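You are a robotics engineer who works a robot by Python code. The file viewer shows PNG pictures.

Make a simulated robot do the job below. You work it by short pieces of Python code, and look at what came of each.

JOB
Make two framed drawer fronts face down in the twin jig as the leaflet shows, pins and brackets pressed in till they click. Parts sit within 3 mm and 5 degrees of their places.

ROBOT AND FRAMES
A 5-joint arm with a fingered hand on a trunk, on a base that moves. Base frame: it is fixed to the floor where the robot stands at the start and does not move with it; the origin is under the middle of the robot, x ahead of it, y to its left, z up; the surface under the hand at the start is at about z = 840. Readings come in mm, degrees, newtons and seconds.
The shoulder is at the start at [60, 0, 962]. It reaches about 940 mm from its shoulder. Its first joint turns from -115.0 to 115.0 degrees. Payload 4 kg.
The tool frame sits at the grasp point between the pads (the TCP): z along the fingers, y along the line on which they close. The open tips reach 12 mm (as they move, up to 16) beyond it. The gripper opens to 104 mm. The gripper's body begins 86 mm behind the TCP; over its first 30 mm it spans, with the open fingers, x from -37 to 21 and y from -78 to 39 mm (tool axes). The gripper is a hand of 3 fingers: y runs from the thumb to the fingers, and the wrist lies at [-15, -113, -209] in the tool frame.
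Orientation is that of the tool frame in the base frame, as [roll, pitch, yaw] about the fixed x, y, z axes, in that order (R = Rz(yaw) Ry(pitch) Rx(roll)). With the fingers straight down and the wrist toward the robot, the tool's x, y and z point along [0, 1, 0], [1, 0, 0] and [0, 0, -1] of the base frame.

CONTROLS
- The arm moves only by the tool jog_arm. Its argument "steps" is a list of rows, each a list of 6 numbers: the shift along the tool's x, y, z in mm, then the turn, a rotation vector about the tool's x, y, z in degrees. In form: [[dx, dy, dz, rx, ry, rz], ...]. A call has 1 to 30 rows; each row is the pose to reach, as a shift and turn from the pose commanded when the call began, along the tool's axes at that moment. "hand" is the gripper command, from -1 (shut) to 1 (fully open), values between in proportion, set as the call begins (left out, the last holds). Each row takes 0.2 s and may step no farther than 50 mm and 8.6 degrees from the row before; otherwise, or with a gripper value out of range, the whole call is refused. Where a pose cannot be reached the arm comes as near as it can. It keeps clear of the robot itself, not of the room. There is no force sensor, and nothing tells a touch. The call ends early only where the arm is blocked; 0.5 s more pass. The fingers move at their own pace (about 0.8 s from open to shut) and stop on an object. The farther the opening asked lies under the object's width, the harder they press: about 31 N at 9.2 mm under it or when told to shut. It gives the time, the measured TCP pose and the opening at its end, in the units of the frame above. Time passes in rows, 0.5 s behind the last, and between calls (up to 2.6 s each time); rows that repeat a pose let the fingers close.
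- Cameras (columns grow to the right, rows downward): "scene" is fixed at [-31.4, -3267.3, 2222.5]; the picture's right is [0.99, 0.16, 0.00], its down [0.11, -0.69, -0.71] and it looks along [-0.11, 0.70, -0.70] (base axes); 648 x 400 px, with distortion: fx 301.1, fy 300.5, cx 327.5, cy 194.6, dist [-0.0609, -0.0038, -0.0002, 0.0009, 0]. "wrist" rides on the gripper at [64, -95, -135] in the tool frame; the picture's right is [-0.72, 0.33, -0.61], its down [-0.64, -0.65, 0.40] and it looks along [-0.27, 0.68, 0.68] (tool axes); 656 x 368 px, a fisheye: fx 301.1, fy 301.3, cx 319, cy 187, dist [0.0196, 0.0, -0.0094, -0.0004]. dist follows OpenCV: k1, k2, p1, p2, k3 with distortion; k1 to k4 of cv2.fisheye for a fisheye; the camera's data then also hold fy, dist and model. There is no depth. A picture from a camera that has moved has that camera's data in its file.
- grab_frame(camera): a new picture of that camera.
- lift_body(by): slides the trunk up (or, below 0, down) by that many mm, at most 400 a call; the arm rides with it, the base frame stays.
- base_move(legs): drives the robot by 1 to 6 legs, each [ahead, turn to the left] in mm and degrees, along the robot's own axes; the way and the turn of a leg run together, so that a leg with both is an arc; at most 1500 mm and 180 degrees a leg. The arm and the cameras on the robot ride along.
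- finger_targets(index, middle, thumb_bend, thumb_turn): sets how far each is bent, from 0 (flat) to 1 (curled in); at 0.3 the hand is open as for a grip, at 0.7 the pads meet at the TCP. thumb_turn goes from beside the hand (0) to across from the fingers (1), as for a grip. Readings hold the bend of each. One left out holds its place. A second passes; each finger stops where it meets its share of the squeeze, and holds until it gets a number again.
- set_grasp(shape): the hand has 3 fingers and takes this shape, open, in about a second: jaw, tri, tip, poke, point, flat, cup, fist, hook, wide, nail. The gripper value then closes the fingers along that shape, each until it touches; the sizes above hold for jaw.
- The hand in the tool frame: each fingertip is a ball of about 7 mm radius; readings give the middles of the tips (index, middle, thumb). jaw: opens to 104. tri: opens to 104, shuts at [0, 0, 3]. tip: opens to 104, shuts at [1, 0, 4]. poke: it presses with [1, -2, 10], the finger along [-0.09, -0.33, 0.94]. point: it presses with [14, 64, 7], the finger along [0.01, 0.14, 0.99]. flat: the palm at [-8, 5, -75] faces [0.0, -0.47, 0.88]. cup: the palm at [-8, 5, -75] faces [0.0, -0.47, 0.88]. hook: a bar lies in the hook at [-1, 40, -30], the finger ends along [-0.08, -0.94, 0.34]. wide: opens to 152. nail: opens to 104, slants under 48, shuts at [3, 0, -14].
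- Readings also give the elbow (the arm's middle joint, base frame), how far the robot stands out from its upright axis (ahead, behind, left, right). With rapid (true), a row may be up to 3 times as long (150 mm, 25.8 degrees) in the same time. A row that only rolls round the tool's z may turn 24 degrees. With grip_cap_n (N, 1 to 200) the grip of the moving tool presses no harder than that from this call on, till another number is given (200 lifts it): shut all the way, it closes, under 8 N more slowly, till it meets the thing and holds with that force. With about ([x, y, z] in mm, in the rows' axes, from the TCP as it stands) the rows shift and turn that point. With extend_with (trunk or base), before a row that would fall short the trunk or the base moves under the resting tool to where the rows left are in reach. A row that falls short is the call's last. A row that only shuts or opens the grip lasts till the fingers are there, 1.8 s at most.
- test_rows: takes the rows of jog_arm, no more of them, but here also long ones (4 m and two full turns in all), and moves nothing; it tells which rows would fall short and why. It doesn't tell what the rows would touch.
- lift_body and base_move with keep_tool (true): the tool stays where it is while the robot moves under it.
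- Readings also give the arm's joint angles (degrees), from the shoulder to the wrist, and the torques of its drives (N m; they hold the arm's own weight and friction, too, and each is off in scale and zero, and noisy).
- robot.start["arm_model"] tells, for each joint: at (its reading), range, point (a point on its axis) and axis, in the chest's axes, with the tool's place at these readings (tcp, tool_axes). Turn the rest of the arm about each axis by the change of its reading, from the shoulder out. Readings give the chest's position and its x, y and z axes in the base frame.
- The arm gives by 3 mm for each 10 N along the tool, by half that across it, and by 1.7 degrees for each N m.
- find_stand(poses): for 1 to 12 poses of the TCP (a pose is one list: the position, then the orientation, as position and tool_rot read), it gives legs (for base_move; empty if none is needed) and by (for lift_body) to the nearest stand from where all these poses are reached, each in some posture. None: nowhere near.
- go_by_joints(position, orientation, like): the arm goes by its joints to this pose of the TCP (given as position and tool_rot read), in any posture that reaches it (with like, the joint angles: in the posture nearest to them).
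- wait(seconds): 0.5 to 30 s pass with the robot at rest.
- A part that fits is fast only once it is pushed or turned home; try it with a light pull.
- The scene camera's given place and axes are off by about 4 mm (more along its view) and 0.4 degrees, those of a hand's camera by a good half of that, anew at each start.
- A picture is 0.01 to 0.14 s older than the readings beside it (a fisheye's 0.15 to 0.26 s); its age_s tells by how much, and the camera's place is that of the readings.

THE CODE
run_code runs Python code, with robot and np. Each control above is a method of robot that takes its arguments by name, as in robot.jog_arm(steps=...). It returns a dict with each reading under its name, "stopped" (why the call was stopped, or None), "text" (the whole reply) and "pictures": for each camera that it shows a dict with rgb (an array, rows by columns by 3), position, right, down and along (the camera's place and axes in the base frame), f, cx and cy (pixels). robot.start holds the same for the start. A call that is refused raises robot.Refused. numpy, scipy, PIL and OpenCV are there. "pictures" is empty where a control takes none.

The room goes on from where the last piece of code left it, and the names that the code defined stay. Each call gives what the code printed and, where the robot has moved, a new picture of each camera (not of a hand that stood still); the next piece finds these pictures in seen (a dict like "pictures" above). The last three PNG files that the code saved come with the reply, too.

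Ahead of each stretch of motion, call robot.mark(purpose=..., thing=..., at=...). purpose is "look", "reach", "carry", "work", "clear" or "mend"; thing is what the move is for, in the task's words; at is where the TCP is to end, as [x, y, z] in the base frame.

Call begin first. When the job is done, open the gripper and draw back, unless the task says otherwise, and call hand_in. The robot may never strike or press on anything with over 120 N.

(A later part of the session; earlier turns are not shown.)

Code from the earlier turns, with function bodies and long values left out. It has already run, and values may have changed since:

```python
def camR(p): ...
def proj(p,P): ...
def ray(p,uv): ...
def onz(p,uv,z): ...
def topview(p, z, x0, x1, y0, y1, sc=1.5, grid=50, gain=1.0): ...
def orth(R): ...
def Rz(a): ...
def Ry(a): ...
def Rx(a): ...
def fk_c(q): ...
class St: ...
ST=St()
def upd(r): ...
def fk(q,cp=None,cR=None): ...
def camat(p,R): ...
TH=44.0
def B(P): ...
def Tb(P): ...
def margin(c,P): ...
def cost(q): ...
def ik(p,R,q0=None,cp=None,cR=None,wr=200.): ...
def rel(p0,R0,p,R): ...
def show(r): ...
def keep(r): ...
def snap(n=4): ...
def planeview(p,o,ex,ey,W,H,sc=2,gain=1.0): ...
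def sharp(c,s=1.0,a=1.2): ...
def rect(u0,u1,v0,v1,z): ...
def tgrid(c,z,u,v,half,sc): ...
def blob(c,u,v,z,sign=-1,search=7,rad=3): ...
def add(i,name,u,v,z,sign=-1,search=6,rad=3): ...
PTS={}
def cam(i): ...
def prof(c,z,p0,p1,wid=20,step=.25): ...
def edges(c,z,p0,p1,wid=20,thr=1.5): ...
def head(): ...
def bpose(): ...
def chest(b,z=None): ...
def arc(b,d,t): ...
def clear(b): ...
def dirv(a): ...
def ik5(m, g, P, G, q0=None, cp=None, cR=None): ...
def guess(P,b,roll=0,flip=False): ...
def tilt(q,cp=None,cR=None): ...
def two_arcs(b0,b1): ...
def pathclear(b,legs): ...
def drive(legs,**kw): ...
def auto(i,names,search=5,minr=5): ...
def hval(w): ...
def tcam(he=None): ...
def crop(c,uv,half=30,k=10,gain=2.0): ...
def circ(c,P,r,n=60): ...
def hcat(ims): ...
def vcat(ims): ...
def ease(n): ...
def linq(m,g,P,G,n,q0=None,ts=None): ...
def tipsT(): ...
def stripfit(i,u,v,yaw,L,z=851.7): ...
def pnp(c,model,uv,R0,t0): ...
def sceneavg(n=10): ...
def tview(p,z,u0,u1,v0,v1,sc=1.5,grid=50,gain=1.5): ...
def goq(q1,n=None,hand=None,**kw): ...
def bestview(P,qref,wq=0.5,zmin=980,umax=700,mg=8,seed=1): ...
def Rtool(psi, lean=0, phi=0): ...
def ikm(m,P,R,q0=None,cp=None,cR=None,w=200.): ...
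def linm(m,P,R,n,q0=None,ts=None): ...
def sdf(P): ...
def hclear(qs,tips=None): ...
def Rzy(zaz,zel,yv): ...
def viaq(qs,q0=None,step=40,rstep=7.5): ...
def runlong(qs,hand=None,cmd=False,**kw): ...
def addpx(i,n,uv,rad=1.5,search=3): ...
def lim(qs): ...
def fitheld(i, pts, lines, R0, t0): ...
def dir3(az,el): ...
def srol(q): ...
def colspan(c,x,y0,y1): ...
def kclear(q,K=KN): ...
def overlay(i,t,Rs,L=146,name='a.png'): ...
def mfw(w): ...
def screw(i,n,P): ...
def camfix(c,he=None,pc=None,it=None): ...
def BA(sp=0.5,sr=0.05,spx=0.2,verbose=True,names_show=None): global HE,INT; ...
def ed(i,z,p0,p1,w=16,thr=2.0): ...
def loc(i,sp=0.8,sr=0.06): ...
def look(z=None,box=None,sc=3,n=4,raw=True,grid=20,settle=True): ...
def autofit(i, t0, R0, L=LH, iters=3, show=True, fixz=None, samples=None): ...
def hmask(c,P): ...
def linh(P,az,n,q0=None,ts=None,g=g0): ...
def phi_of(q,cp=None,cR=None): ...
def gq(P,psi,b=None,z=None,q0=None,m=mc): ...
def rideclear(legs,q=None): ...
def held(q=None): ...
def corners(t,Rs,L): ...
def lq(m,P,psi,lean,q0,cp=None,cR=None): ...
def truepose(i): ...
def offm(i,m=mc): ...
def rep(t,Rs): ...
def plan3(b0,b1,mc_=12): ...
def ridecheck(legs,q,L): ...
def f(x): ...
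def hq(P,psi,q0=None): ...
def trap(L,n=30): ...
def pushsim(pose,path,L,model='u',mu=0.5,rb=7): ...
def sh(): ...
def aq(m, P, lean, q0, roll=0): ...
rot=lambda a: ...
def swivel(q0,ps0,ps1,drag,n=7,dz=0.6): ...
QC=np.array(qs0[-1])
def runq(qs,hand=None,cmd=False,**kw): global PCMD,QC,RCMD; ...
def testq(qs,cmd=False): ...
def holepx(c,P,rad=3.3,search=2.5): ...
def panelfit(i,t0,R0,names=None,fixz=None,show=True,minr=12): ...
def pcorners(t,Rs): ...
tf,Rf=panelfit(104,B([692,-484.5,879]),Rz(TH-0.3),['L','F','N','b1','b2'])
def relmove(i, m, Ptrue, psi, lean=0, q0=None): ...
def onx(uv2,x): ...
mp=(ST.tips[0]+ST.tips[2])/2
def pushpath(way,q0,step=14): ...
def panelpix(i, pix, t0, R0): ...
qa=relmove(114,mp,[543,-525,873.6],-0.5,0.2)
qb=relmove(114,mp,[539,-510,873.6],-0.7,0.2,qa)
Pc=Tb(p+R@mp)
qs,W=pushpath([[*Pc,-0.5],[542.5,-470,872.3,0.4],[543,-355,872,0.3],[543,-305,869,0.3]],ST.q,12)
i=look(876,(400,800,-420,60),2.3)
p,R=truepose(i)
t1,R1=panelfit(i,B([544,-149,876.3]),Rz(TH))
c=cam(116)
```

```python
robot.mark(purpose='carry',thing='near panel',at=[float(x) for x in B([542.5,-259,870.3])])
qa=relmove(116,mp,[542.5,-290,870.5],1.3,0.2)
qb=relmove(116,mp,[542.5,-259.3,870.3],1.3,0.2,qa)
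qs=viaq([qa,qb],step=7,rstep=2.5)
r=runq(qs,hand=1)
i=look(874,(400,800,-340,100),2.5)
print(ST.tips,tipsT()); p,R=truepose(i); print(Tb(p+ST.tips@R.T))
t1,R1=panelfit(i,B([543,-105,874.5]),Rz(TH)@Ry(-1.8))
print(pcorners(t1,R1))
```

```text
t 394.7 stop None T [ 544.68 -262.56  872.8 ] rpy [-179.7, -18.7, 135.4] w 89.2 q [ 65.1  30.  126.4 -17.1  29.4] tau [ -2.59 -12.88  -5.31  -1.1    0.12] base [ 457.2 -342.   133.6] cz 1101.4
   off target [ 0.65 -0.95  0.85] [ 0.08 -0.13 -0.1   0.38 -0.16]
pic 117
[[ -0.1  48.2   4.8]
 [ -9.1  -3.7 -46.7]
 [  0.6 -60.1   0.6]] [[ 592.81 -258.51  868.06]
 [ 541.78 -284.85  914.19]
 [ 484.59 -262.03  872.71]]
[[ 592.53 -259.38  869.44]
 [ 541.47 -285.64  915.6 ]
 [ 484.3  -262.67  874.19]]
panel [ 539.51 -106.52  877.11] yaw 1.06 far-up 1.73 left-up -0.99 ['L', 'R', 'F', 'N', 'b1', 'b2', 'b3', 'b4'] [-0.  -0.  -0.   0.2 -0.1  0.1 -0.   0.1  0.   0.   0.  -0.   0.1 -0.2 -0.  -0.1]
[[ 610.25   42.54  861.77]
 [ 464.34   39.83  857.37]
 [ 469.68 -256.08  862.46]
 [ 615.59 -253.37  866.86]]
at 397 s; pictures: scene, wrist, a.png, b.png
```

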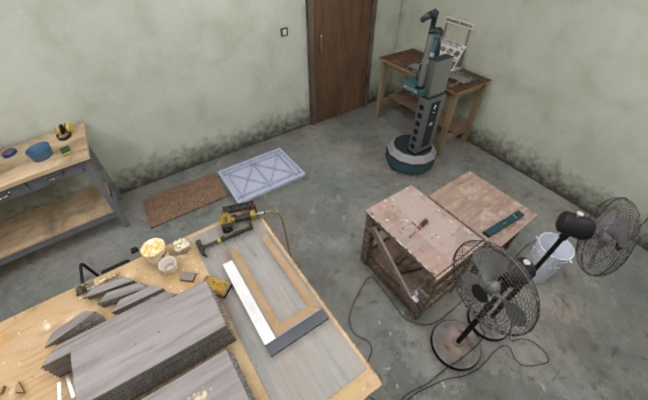

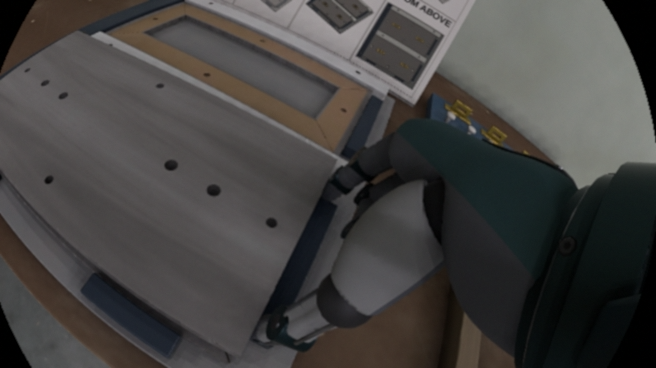

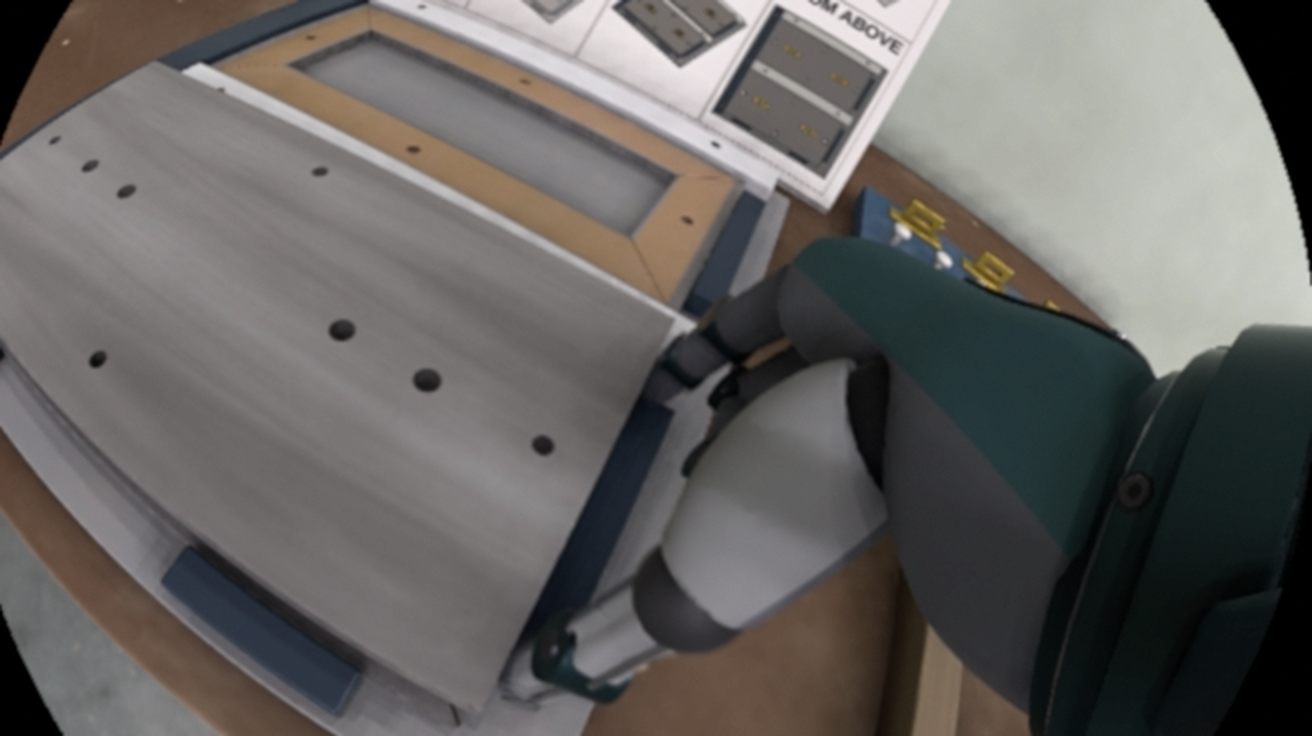

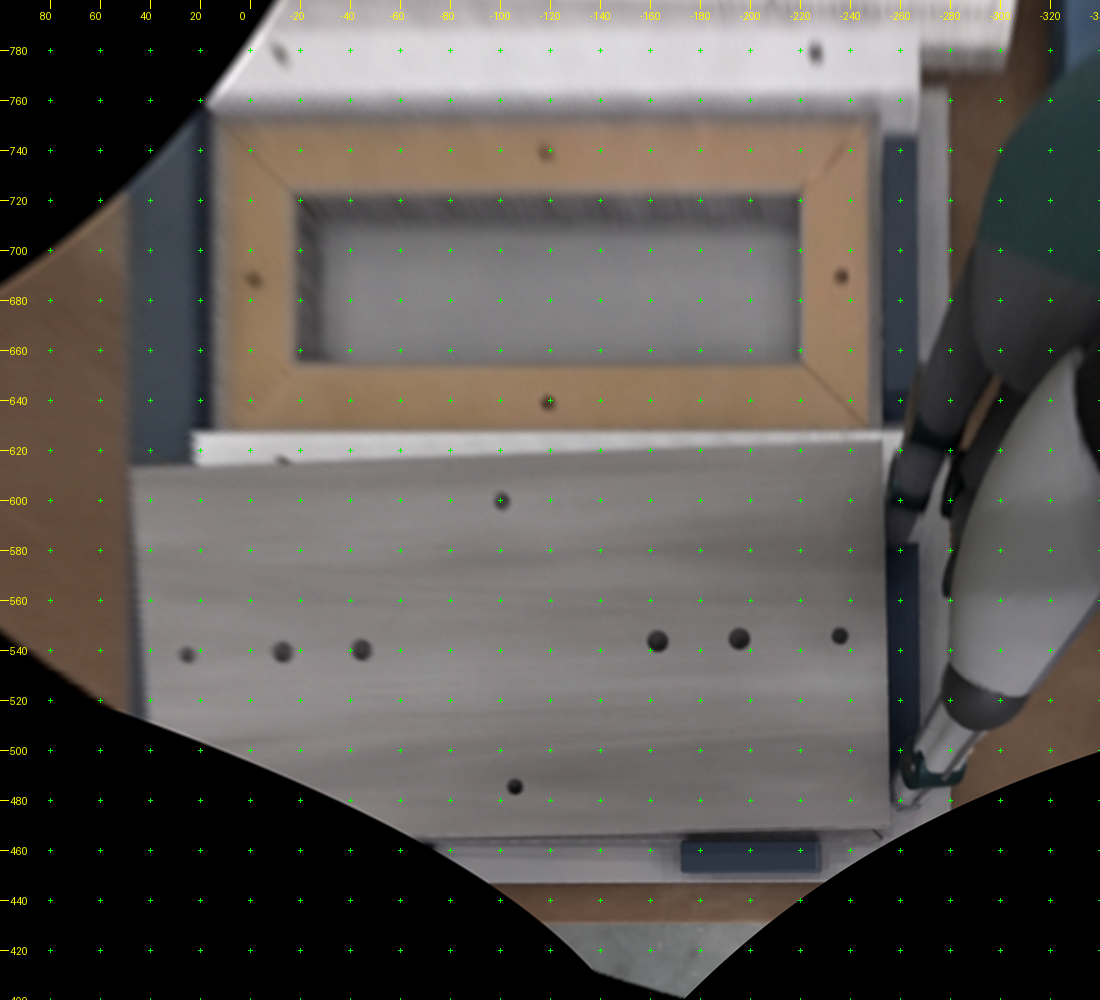

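```python
robot.mark(purpose='carry',thing='near panel',at=[float(x) for x in B([537,-267,873])])
p,R=fk(QC); Pc=Tb(p+R@mp); y=Tb(R[:,1]); ps=np.degrees(np.arctan2(y[1],y[0])); ln=np.degrees(np.arcsin(-y[2])); print(Pc,ps,ln)
qa=lq(mp,Pc+[-5.2,1.9,0],ps-1.5,ln,QC)
qb=lq(mp,Pc+[-5.5,-7,2],ps-1.5,ln,qa)
qs=viaq([qa],QC,step=1.5,rstep=.5)+[qa]+viaq([qb],qa,step=4,rstep=.5)
print(len(qs))
r=runq(qs,cmd=True)
i=look(871.5,(400,800,-340,100),2.5)
print(ST.tips,tipsT()); p,R=truepose(i); print(Tb(p+ST.tips@R.T))
t1,R1=panelfit(i,B([538,-105,873]),Rz(TH)@Ry(-.8))
print(pcorners(t1,R1))
```

```text
[ 543.18 -259.68  870.35] 1.4565483351654442 0.05683352404574014
11
t 400.1 stop None T [ 538.99 -268.74  874.5 ] rpy [-179.6, -19.8, 133.8] w 91.1 q [ 65.5  29.  128.4 -18.4  31. ] tau [ -0.32 -12.91  -4.5   -0.87   0.02] base [ 457.1 -341.9  133.6] cz 1101.4
   off target [-0.51  0.69  0.37] [-0.05 -0.13 -0.06  0.4   0.14]
pic 118
[[ -0.7  57.5   2.5]
 [ -9.1  -3.7 -46.7]
 [  0.6 -60.9   2.6]] [[ 596.11 -266.88  871.77]
 [ 535.09 -291.3   915.55]
 [ 477.71 -265.4   872.73]]
[[ 595.25 -267.42  871.96]
 [ 534.19 -291.81  915.7 ]
 [ 476.85 -265.79  872.9 ]]
panel [ 536.84 -105.02  871.12] yaw 0.14 far-up 0.20 left-up -0.05 ['L', 'R', 'F', 'N', 'b1', 'b2', 'b3', 'b4'] [ 0.   0.  -0.   0.2 -0.3 -0.  -0.   0.  -0.1  0.   0.1 -0.   0.1 -0.1  0.  -0.1]
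[[ 609.53   43.14  856.25]
 [ 463.53   42.79  855.74]
 [ 464.24 -253.21  855.98]
 [ 610.24 -252.86  856.49]]
at 401 s; pictures: scene, wrist, a.png, b.png
```

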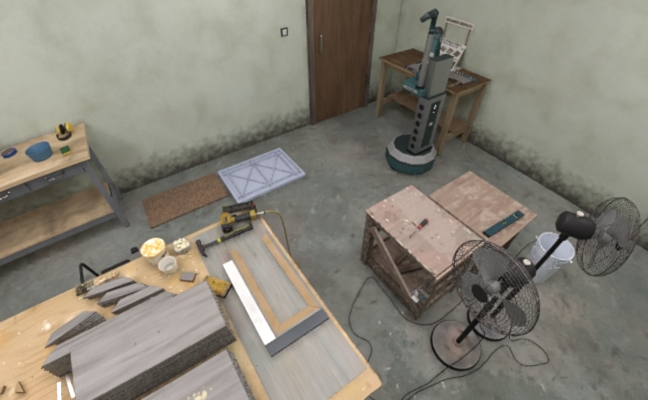

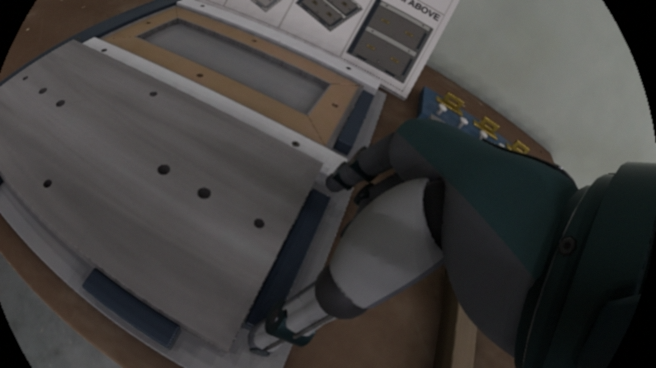

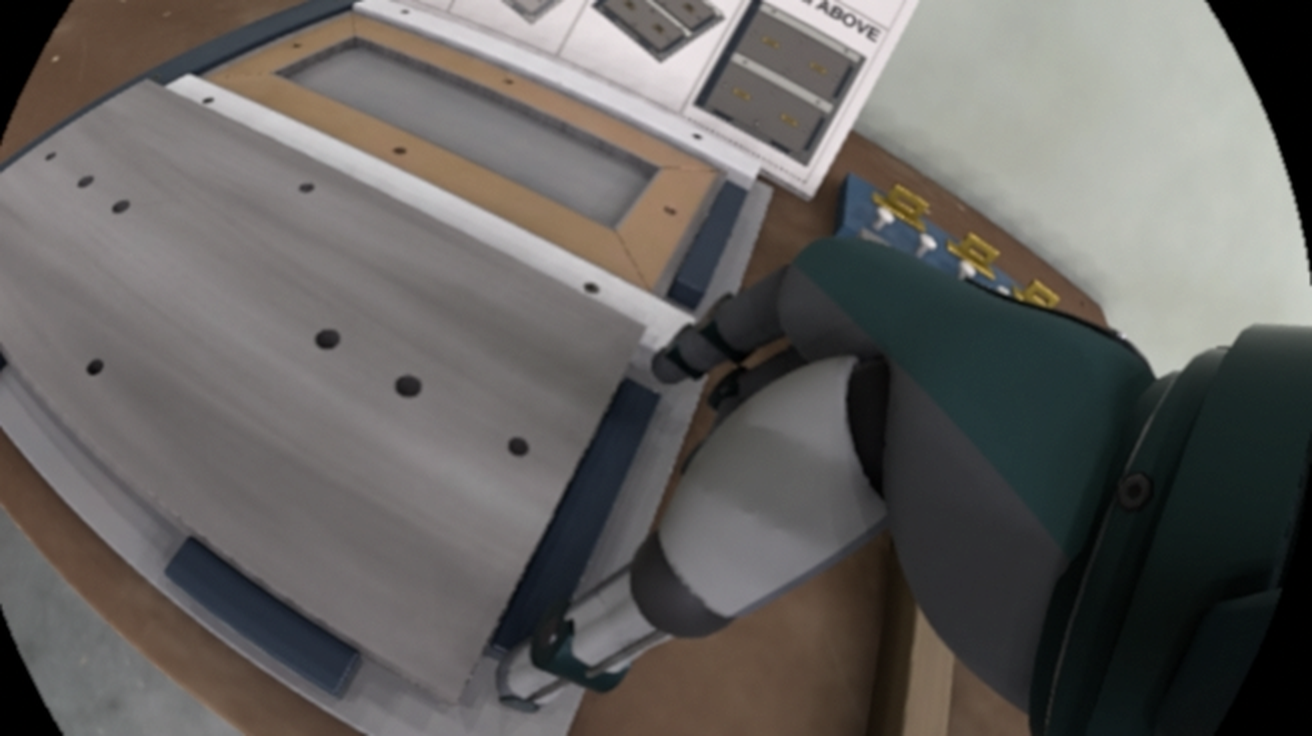

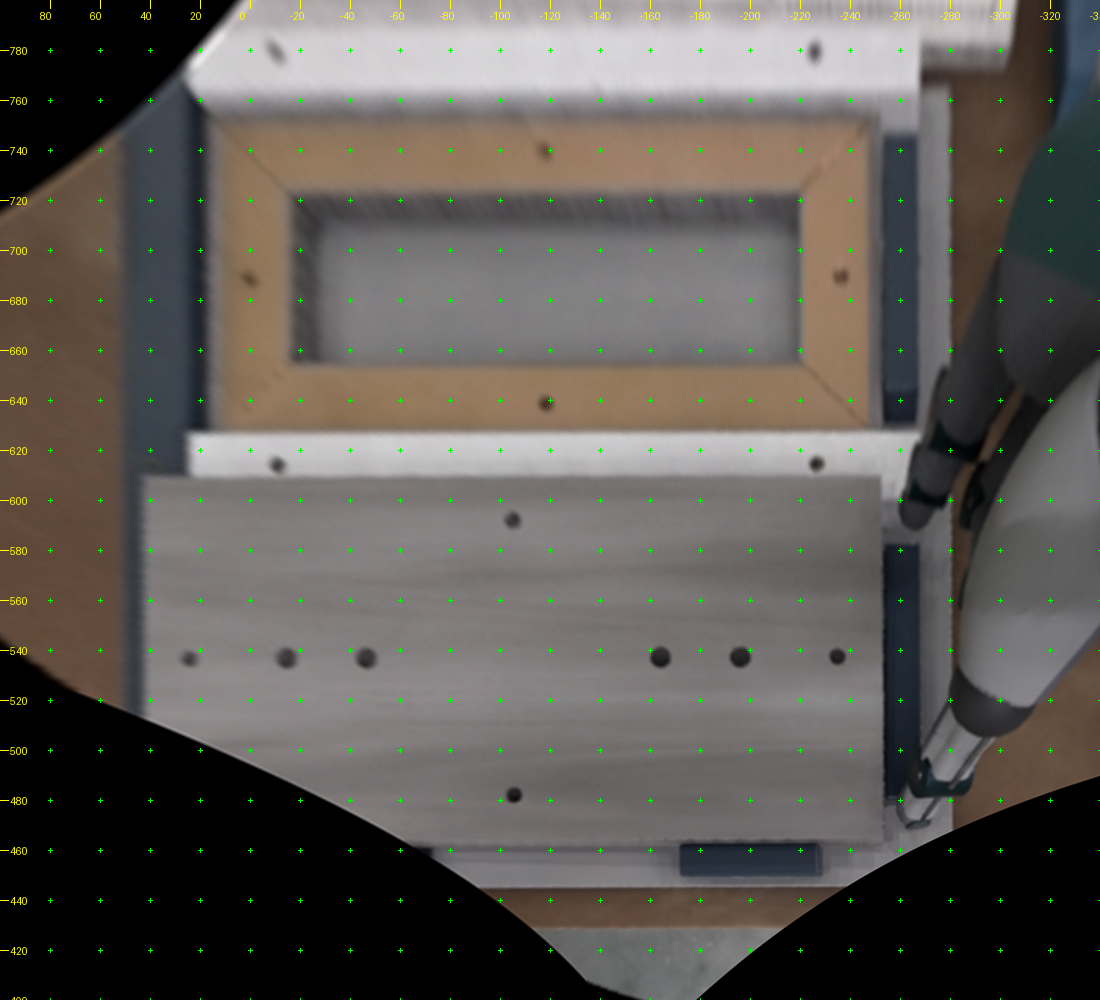

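```python
tn,Rn=t1.copy(),R1.copy()
robot.mark(purpose='reach',thing='far panel',at=[float(x) for x in B([694,-651,873])])
qs=[];q=ST.q
for P in ([545,-285,893],[600,-400,912],[680,-600,908],[694,-648,893],[694,-652,873.5]):
    q,e,ph=gq(P,0,q0=q,m=mp); qs.append(q); print(q,e,ph)
qq=viaq(qs[:-1]+[qs[-1]],step=35); qq=qq[:-1]+viaq([qs[-1]],qq[-2],step=12)
for q in qq: p,R=fk(q); print(Tb(p+R@mp))
r=runq(qq)
i=look(879,(500,900,-700,-250),2.5)
print(ST.tips,tipsT()); p,R=truepose(i); print(Tb(p+ST.tips@R.T))
t1,R1=panelfit(i,tf,Rf)
```

```text
[ 67.67  25.5  128.38 -14.36  27.99] 6.536993168992922e-13 -17.742606831833214
[ 80.77  24.53 121.83  -3.9   11.18] 2.2737367544323206e-12 -6.785048655679612
[ 99.72  34.33 104.22   3.77 -12.6 ] 5.684341886080801e-13 7.6649772124413875
[103.54  38.79  99.32   3.58 -17.45] 1.6342482922482304e-13 10.716646116924647
[103.87  41.13  99.07   1.42 -17.88] 1.1368683772161603e-13 10.985965451648234
[ 542.41 -274.94  886.87]
[ 549.03 -306.73  891.81]
[ 563.57 -338.17  895.85]
[ 581.04 -367.57  902.98]
[ 598.27 -396.84  911.13]
[ 613.98 -427.35  917.54]
[ 628.4  -459.06  920.04]
[ 641.62 -491.38  919.43]
[ 653.83 -523.99  916.69]
[ 665.34 -556.75  912.85]
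[ 676.5  -589.63  909.01]
[ 688.57 -622.33  906.89]
[ 693.51 -648.66  890.51]
[ 693.69 -649.51  886.27]
[ 693.93 -651.18  877.76]
[ 694.  -652.   873.5]
t 404.5 stop None T [ 697.51 -651.47  874.3 ] rpy [-179.8, 11.0, 134.0] w 98.6 q [103.8  41.5  98.5   1.9 -17.9] tau [ -0.89 -17.35  -6.03  -0.87   0.12] base [ 457.2 -342.   133.6] cz 1101.4
   off target [ 1.54  0.38 -1.31] [-0.07  0.37 -0.57  0.48 -0.02]
pic 119
[[ -0.7  57.5   2.5]
 [ -9.1  -3.7 -46.7]
 [  0.6 -60.9   2.6]] [[ 754.8  -652.42  872.73]
 [ 693.66 -651.37  922.7 ]
 [ 636.4  -651.19  872.53]]
[[ 754.52 -653.87  872.98]
 [ 693.45 -652.84  923.03]
 [ 636.12 -652.73  872.93]]
panel [ 695.22 -485.95  877.88] yaw -0.09 far-up 0.09 left-up -0.30 ['R', 'N', 'b3', 'b4'] [ 0.   0.1 -0.   0.   0.1  0.1 -0.1 -0.3]
at 405 s; pictures: scene, wrist, a.png, b.png
```

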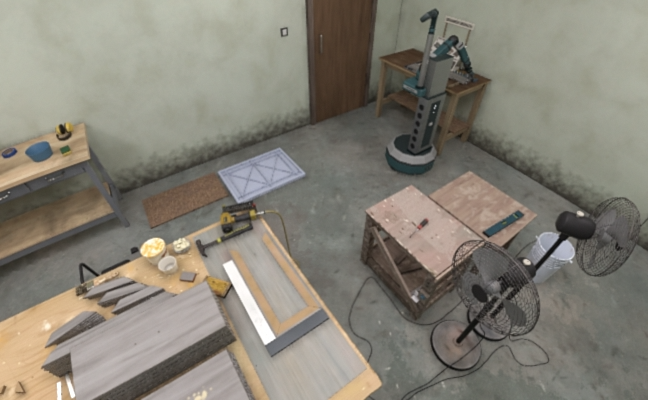

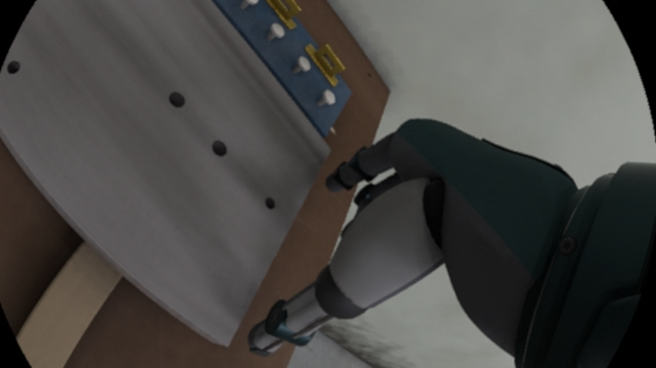

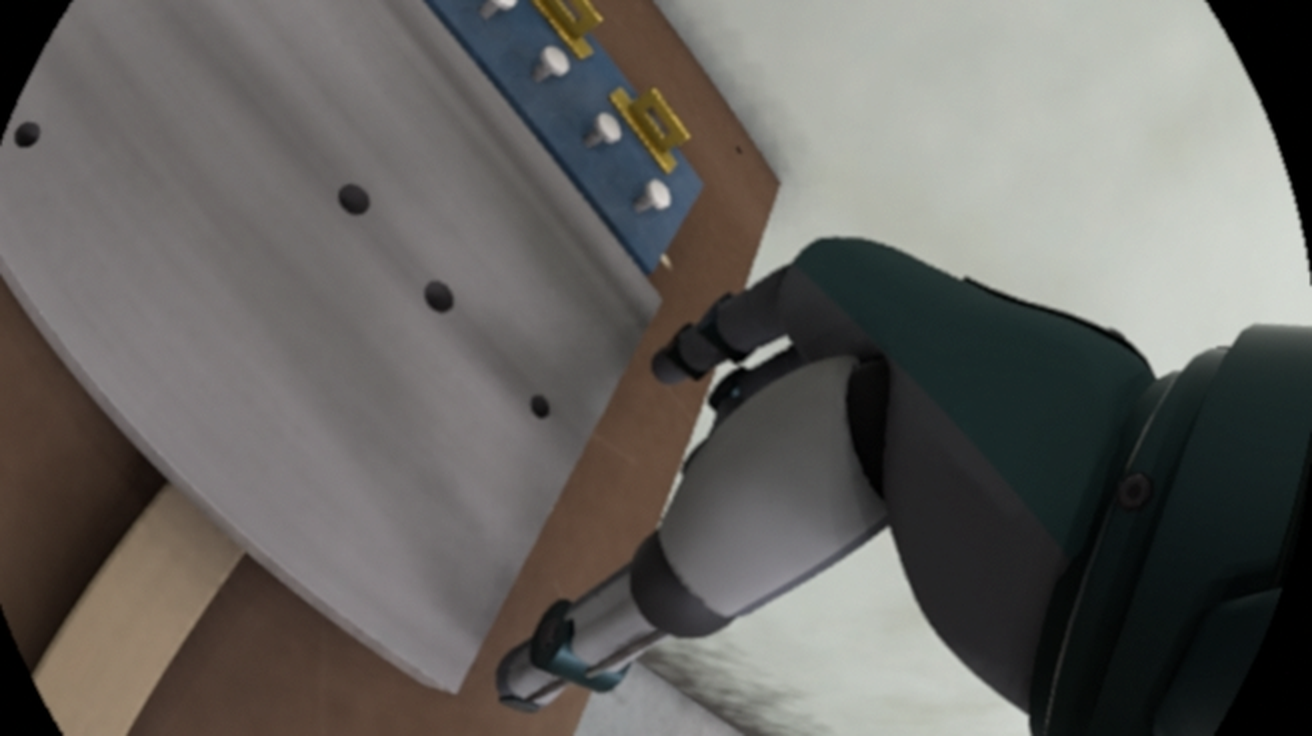

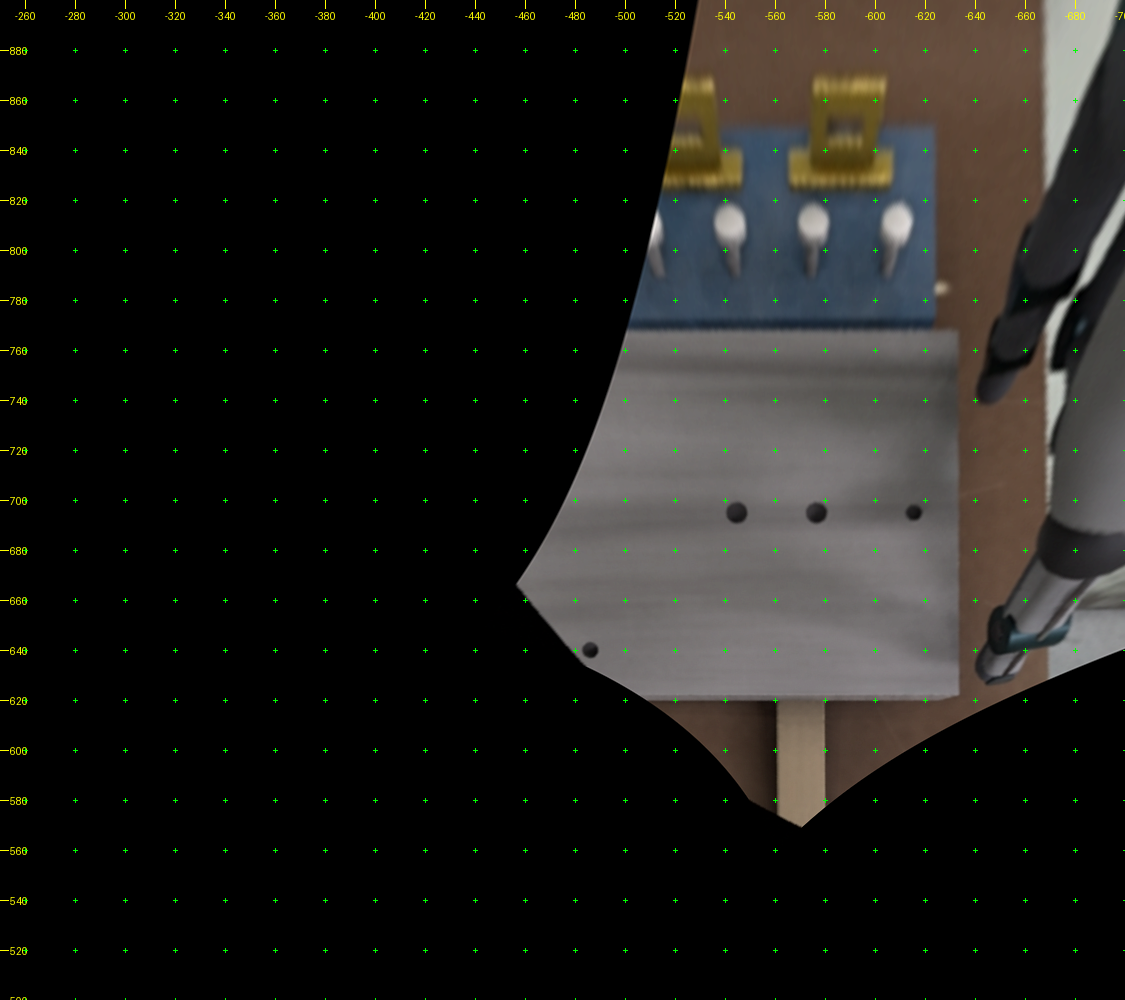

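```python
robot.mark(purpose='carry',thing='far panel',at=[float(x) for x in B([706,-322,870.5])])
p,R=fk(ST.q); Pc=Tb(p+R@mp); print(Pc)
qs,W=pushpath([[*Pc,0],[695.3,-641,873.2,0.3],[704,-540,873.2,0.8],[705,-372,873.2,0.9],[706,-322,870.8,0.9]],ST.q,13)
print(len(qs))
r=runq(qs)
i=look(876,(500,900,-420,60),2.3)
print(ST.tips,tipsT()); p,R=truepose(i); print(Tb(p+ST.tips@R.T))
t1,R1=panelfit(i,B([706,-166,876.3]),Rz(TH))
print(pcorners(t1,R1))
```

```text
[ 695.95 -651.58  873.04]
phi end -10.161330070716682
27
t 410.8 stop None T [ 705.43 -323.4   872.4 ] rpy [-179.9, -10.0, 135.1] w 87.7 q [75.5 43.4 96.1  2.4 16.4] tau [ -1.03 -17.31  -6.23  -0.93   0.08] base [ 457.2 -342.   133.6] cz 1101.4
   off target [-1.49  0.84  0.46] [-0.12 -0.19  0.22  0.06 -0.18]
pic 120
[[  1.1  47.6   4.3]
 [ -9.1  -3.7 -46.7]
 [  0.1 -58.6   1.6]] [[ 753.24 -320.02  868.78]
 [ 702.37 -339.91  917.29]
 [ 647.1  -323.58  871.36]]
[[ 753.4  -320.88  871.39]
 [ 702.39 -340.64  919.81]
 [ 647.23 -324.07  873.82]]
panel [ 703.9 -166.4  878.5] yaw -0.21 far-up 0.31 left-up -0.08 ['R', 'F', 'N', 'b1', 'b2', 'b3', 'b4'] [ 0.   0.2 -0.2  0.  -0.   0.  -0.  -0.   0.1 -0.   0.3 -0.  -0.1 -0.5]
[[ 777.52  -18.69  863.69]
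 [ 631.52  -18.15  862.89]
 [ 630.44 -314.15  863.3 ]
 [ 776.43 -314.69  864.1 ]]
at 413 s; pictures: scene, wrist, a.png, b.png
```

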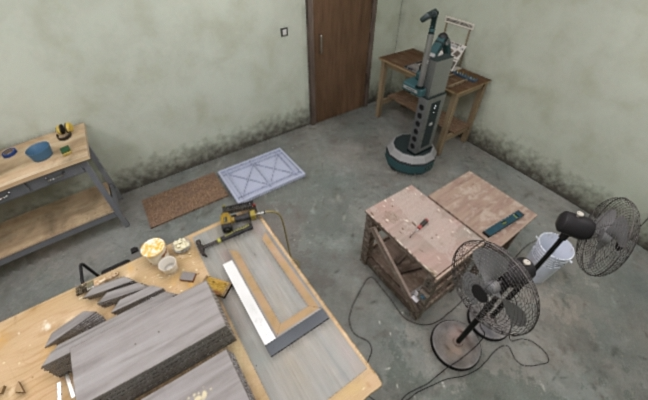

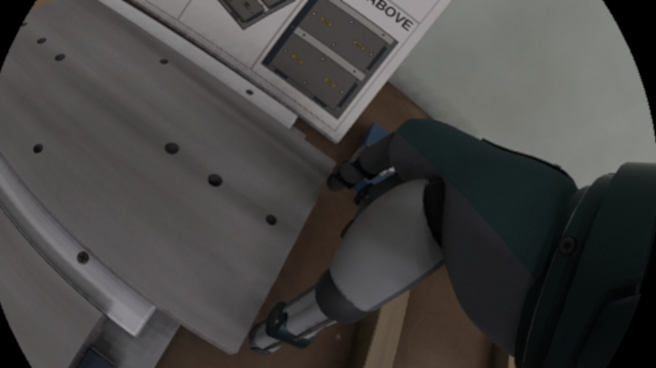

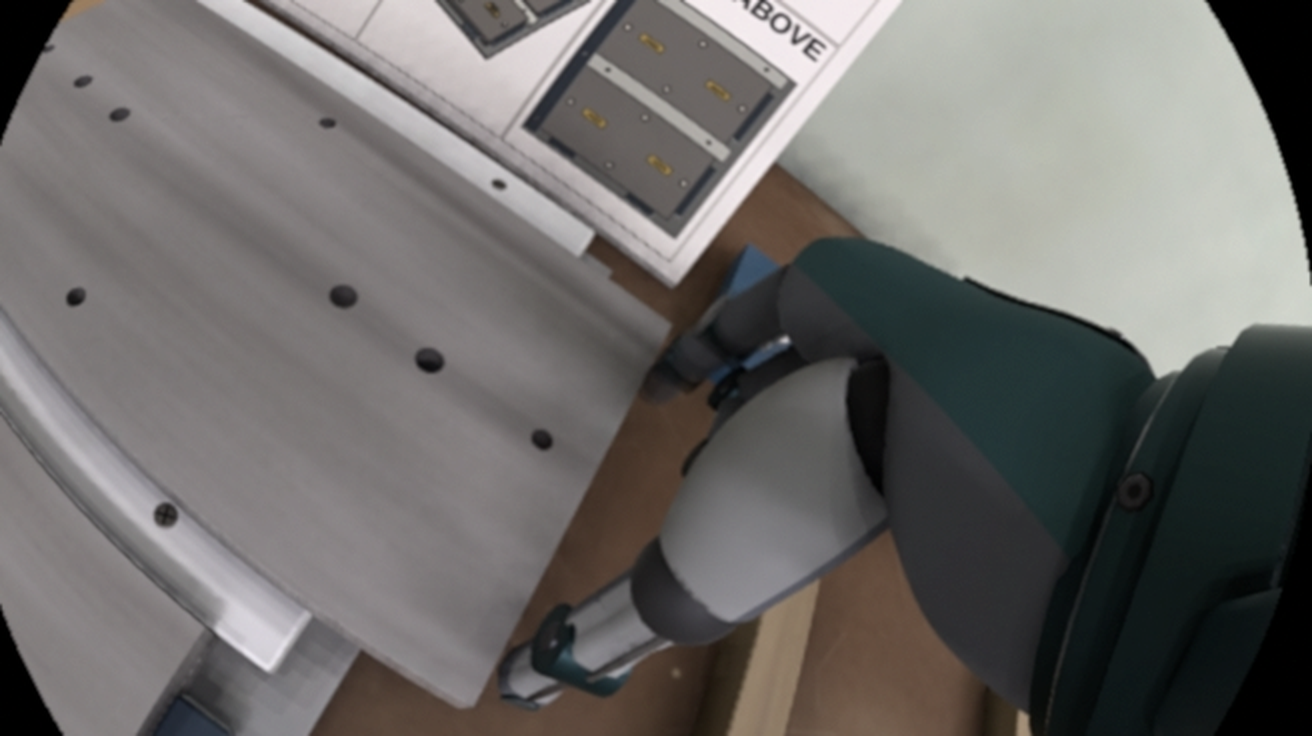

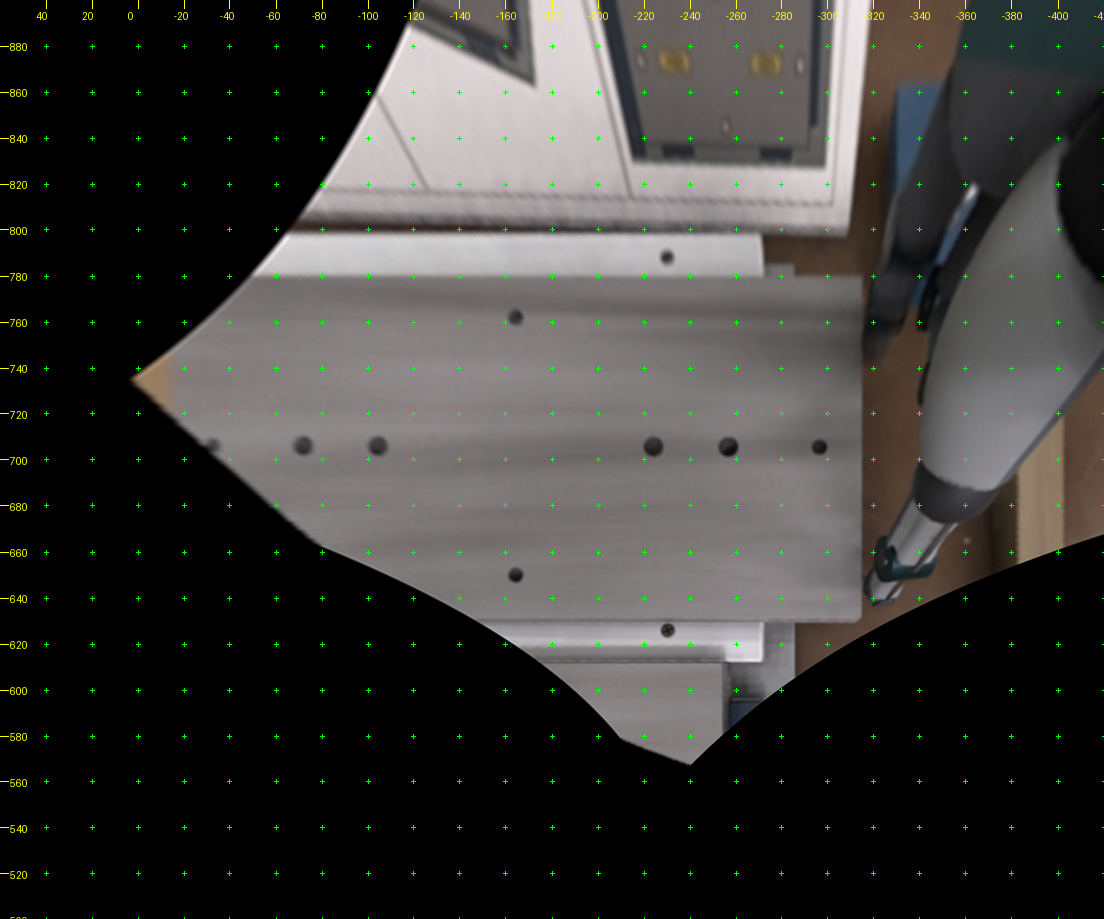

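```python
auto(120,['mR','fR'],search=7); loc(120,1.5,.1)
p,R=truepose(120); print(Tb(p+ST.tips@R.T),Tb(p+R@mp))
t1,R1=panelfit(120,B([706,-166,876.3]),Rz(TH))
print(pcorners(t1,R1))
```

```text
mR [0.51 0.31] 34.8 | fR [3.22 0.31] 35.9 | 
loc [-0.51  0.27 -2.27 -0.02  0.02  0.01] res 0.03 2
[[ 753.15 -320.3   869.05]
 [ 702.17 -340.08  917.5 ]
 [ 646.99 -323.51  871.53]] [ 704.23 -322.48  871.04]
panel [ 703.62 -165.83  876.18] yaw -0.20 far-up 0.28 left-up -0.08 ['R', 'F', 'N', 'b1', 'b2', 'b3', 'b4'] [ 0.   0.2 -0.2  0.  -0.   0.  -0.  -0.   0.1 -0.   0.3 -0.  -0.1 -0.5]
[[ 777.21  -18.11  861.33]
 [ 631.21  -17.6   860.61]
 [ 630.18 -313.6   861.03]
 [ 776.18 -314.11  861.75]]
at 413 s; pictures: none, as the robot has not moved
```

```python
robot.mark(purpose='carry',thing='far panel',at=[float(x) for x in B([716,-267,872])])
qa=relmove(120,mp,[711.5,-290,871],1.0,0.1)
qb=relmove(120,mp,[714.5,-268,870.8],0.7,0.1,qa)
qc=relmove(120,mp,[715.3,-258.3,870.6],0.3,0.1,qb)
qd=relmove(120,mp,[717,-258.0,870.6],0.3,0.1,qc)
qe=relmove(120,mp,[717,-267,872.5],0.3,0.1,qd)
qs=viaq([qa,qb,qc],step=6,rstep=2.5)+[qd,qd]+viaq([qe],qd,step=4)
print(len(qs))
r=runq(qs)
i=look(871.5,(500,900,-340,100),2.5)
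auto(i,['mR','fR'],search=7); loc(i,1.5,.1)
print(ST.tips,tipsT()); p,R=truepose(i); print(Tb(p+ST.tips@R.T))
t1,R1=panelfit(i,B([714,-105,872.5]),Rz(TH))
print(pcorners(t1,R1))
```

```text
18
t 417.7 stop None T [ 719.1  -267.93  875.  ] rpy [-179.9, -13.9, 134.5] w 97.7 q [71.5 46.8 89.9  4.2 22.4] tau [ -0.39 -18.06  -6.93  -0.88   0.02] base [ 457.2 -341.9  133.6] cz 1101.4
   off target [ 0.7   0.76 -0.07] [-0.02  0.1  -0.17 -0.    0.05]
pic 121
mR [0.13 1.03] 38.9 | fR [1.28 1.55] 34.7 | 
loc [ 0.58 -0.73 -0.96 -0.02  0.01 -0.13] res 0.08 2
[[  0.2  58.7   1.9]
 [ -9.1  -3.7 -46.7]
 [  0.2 -59.    1.9]] [[ 777.96 -265.87  872.4 ]
 [ 715.8  -287.09  917.44]
 [ 660.27 -266.82  872.59]]
[[ 777.72 -267.07  872.22]
 [ 715.51 -288.18  917.23]
 [ 660.02 -267.76  872.38]]
panel [ 711.32 -105.24  873.83] yaw 0.21 far-up -1.65 left-up -0.06 ['L', 'R', 'F', 'N', 'b1', 'b2', 'b3', 'b4'] [-0.1  0.  -0.   0.3 -0.3  0.1 -0.1  0.1  0.2 -0.   0.2 -0.   0.3 -0.2 -0.  -0.2]
[[ 783.3    43.01  856.59]
 [ 637.37   42.47  860.79]
 [ 638.47 -253.53  861.07]
 [ 784.41 -252.99  856.88]]
at 418 s; pictures: scene, wrist, a.png, b.png
```

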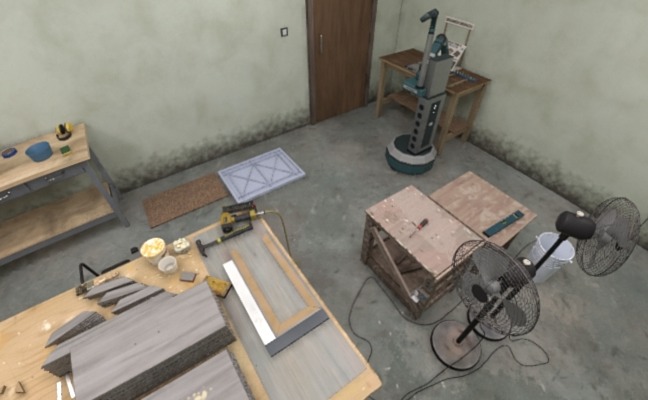

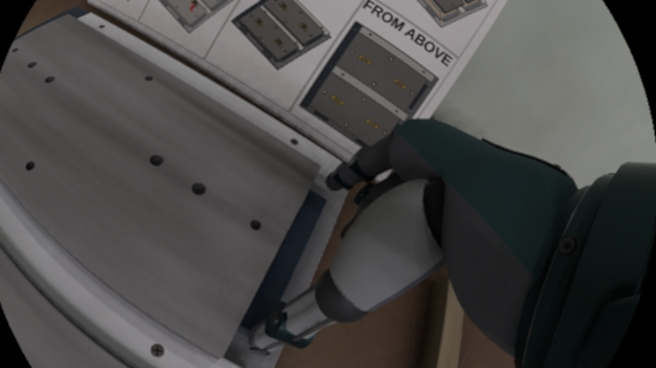

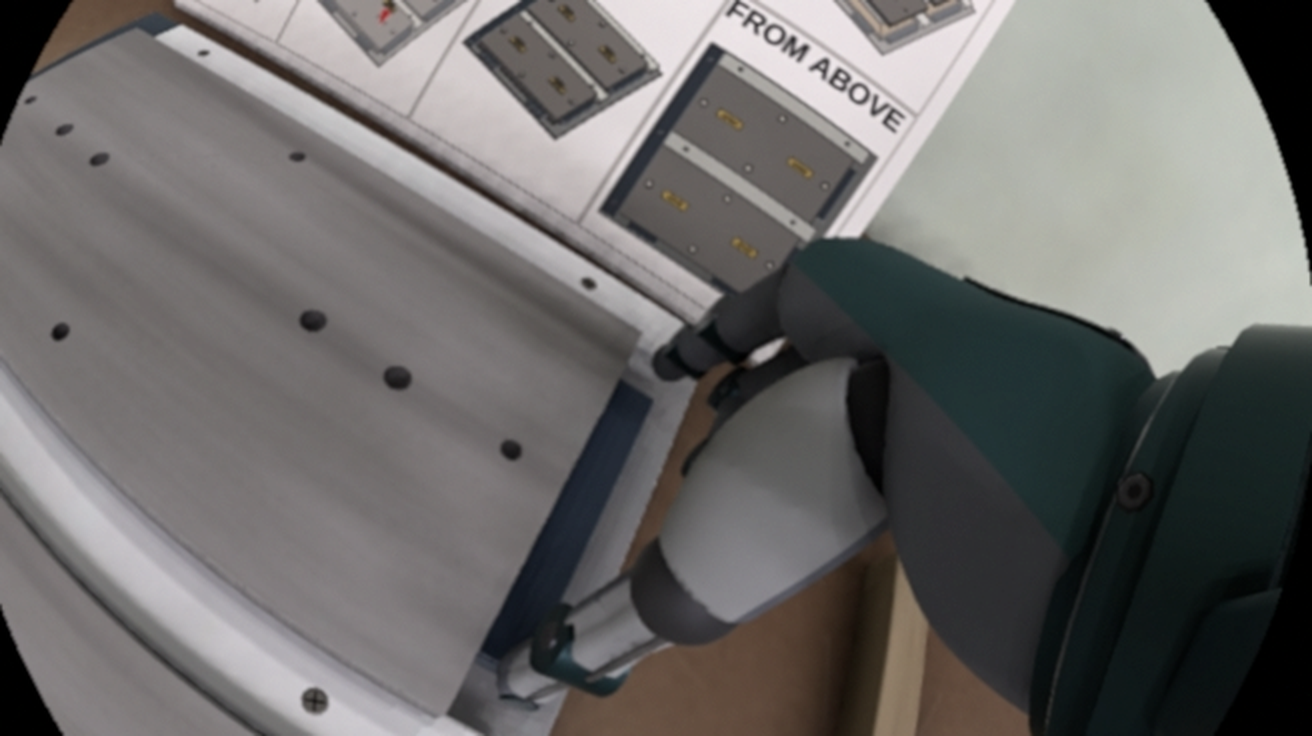

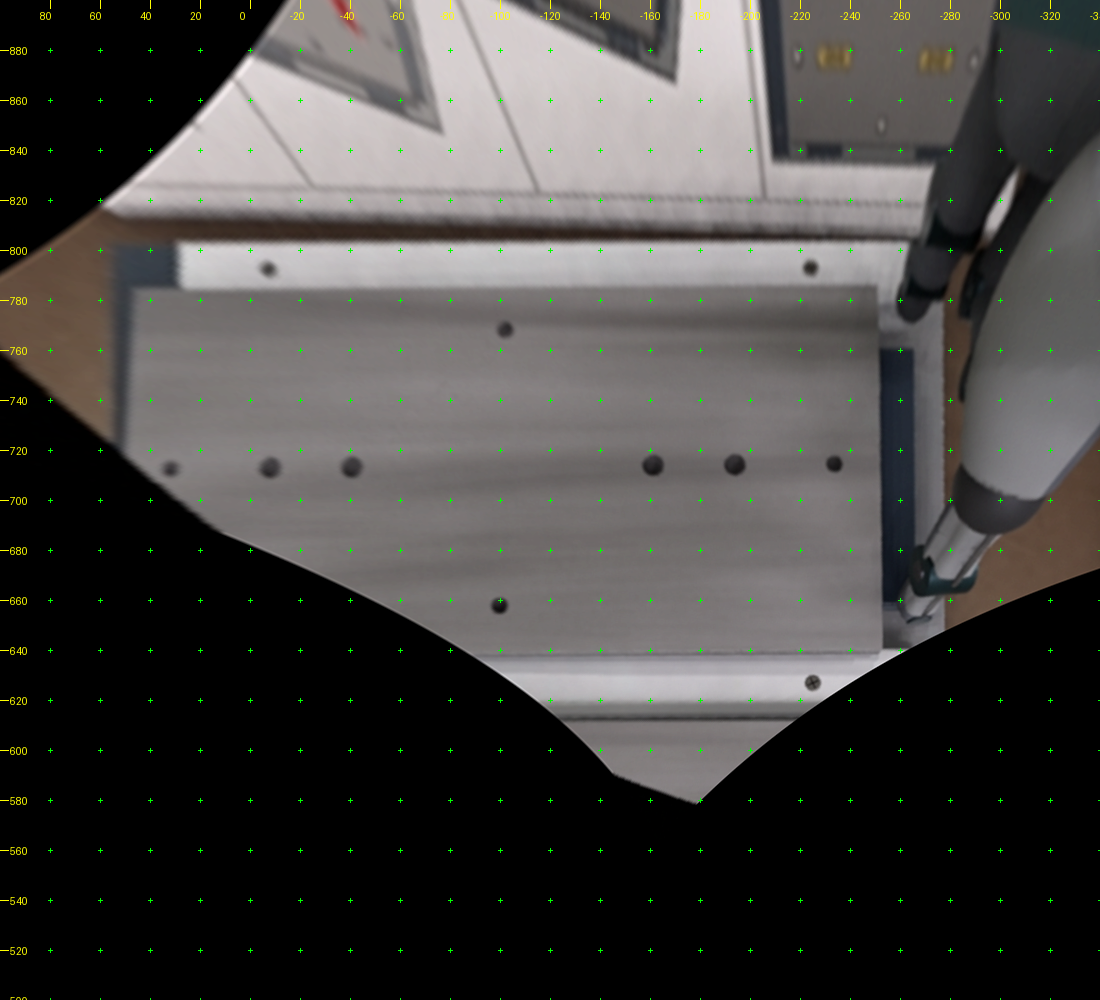

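```python
robot.mark(purpose='carry',thing='far panel',at=[float(x) for x in B([690,-92,880])])
mth=np.array([0.2,-60.3,2.3])
q1=relmove(121,mth,[658,-266,888],1,-2)
q2=relmove(121,mth,[635,-180,897],9,-6,q1)
q3=relmove(121,mth,[625.5,-112,886],15,-7,q2)
q4=relmove(121,mth,[625.5,-108,870.3],15,-7,q3)
q5=relmove(121,mth,[636.5,-108,870.3],15,-7,q4)
q6=relmove(121,mth,[627,-108,873],15,-7,q5)
q7=relmove(121,mth,[627,-108,890],15,-5,q6)
qs=viaq([q1,q2,q3],step=25)+viaq([q4],q3,step=7)+viaq([q5],q4,step=3)+[q5]+viaq([q6,q7],q5,step=7)
print(len(qs))
for q in qs: p,R=fk(q); print(Tb(p+R@mth),Tb(p+R@ST.tips[0]))
r=runlong(qs)
i=look(871.5,(500,900,-340,100),2.5)
auto(i,['mL','fL','fR'],search=7); loc(i,1.5,.1)
t1,R1=panelfit(i,B([714,-105,871.5]),Rz(TH))
print(pcorners(t1,R1))
```

```text
24
[ 658.33 -266.48  882.93] [ 777.29 -264.82  885.77]
[ 657.51 -249.36  890.57] [ 776.16 -244.28  898.08]
[ 652.53 -227.98  892.76] [ 770.78 -218.85  902.47]
[ 645.94 -206.96  894.69] [ 763.67 -193.77  906.01]
[ 638.22 -186.29  896.54] [ 755.3  -169.06  909.04]
[ 631.02 -165.42  897.36] [ 747.34 -144.15  910.68]
[ 628.11 -143.57  894.41] [ 743.55 -118.41  908.57]
[ 626.69 -121.82  889.21] [741.19 -92.94 903.96]
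[ 625.74 -111.07  886.2 ] [739.75 -80.36 901.06]
[ 625.77 -110.38  883.59] [739.78 -79.67 898.45]
[ 625.8  -109.03  878.36] [739.8  -78.33 893.22]
[ 625.77 -107.71  873.12] [739.78 -77.01 887.98]
[ 625.74 -107.07  870.5 ] [739.75 -76.36 885.36]
[ 627.12 -107.05  870.5 ] [741.12 -76.34 885.36]
[ 629.87 -107.03  870.5 ] [743.87 -76.32 885.36]
[ 632.62 -107.03  870.5 ] [746.62 -76.32 885.36]
[ 635.37 -107.05  870.5 ] [749.37 -76.34 885.36]
[ 636.74 -107.07  870.5 ] [750.75 -76.36 885.36]
[ 636.74 -107.07  870.5 ] [750.75 -76.36 885.36]
[ 633.4  -107.15  870.29] [747.4  -76.43 885.21]
[ 627.2  -107.32  871.72] [741.23 -76.58 886.38]
[ 627.59 -106.79  878.28] [741.62 -76.14 893.03]
[ 626.7  -107.36  886.34] [741.04 -76.59 898.24]
[ 627.24 -107.07  890.2 ] [741.68 -76.24 900.93]
t 424.1 stop None T [684.35 -92.16 897.7 ] rpy [174.7, -14.9, 150.4] w 98.6 q [57.2 50.2 81.   4.4 21.8] tau [  0.06 -19.65  -6.83  -1.01   0.  ] base [ 457.2 -342.   133.6] cz 1101.4
   off target [-1.07  0.22 -0.43] [-0.04 -0.09  0.31 -0.33  0.01]
pic 122
mL [-0.51  1.53] 34.8 | fL [1.18 1.67] 24.8 | 
loc [ 1.11  0.24 -1.46 -0.03  0.   -0.02] res 0.04 2
panel [ 712.42 -105.18  874.42] yaw 0.37 far-up -2.45 left-up -0.07 ['L', 'R', 'N', 'b1', 'b2', 'b3', 'b4'] [ 0.  -0.1  0.1  0.2  0.1  0.1  0.2  0.1 -0.2 -0.  -0.9 -1.5  0.  -0.1]
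[[ 783.74   43.27  856.15]
 [ 637.88   42.32  862.39]
 [ 639.82 -253.68  862.73]
 [ 785.69 -252.73  856.49]]
at 425 s; pictures: scene, wrist, a.png, b.png
```

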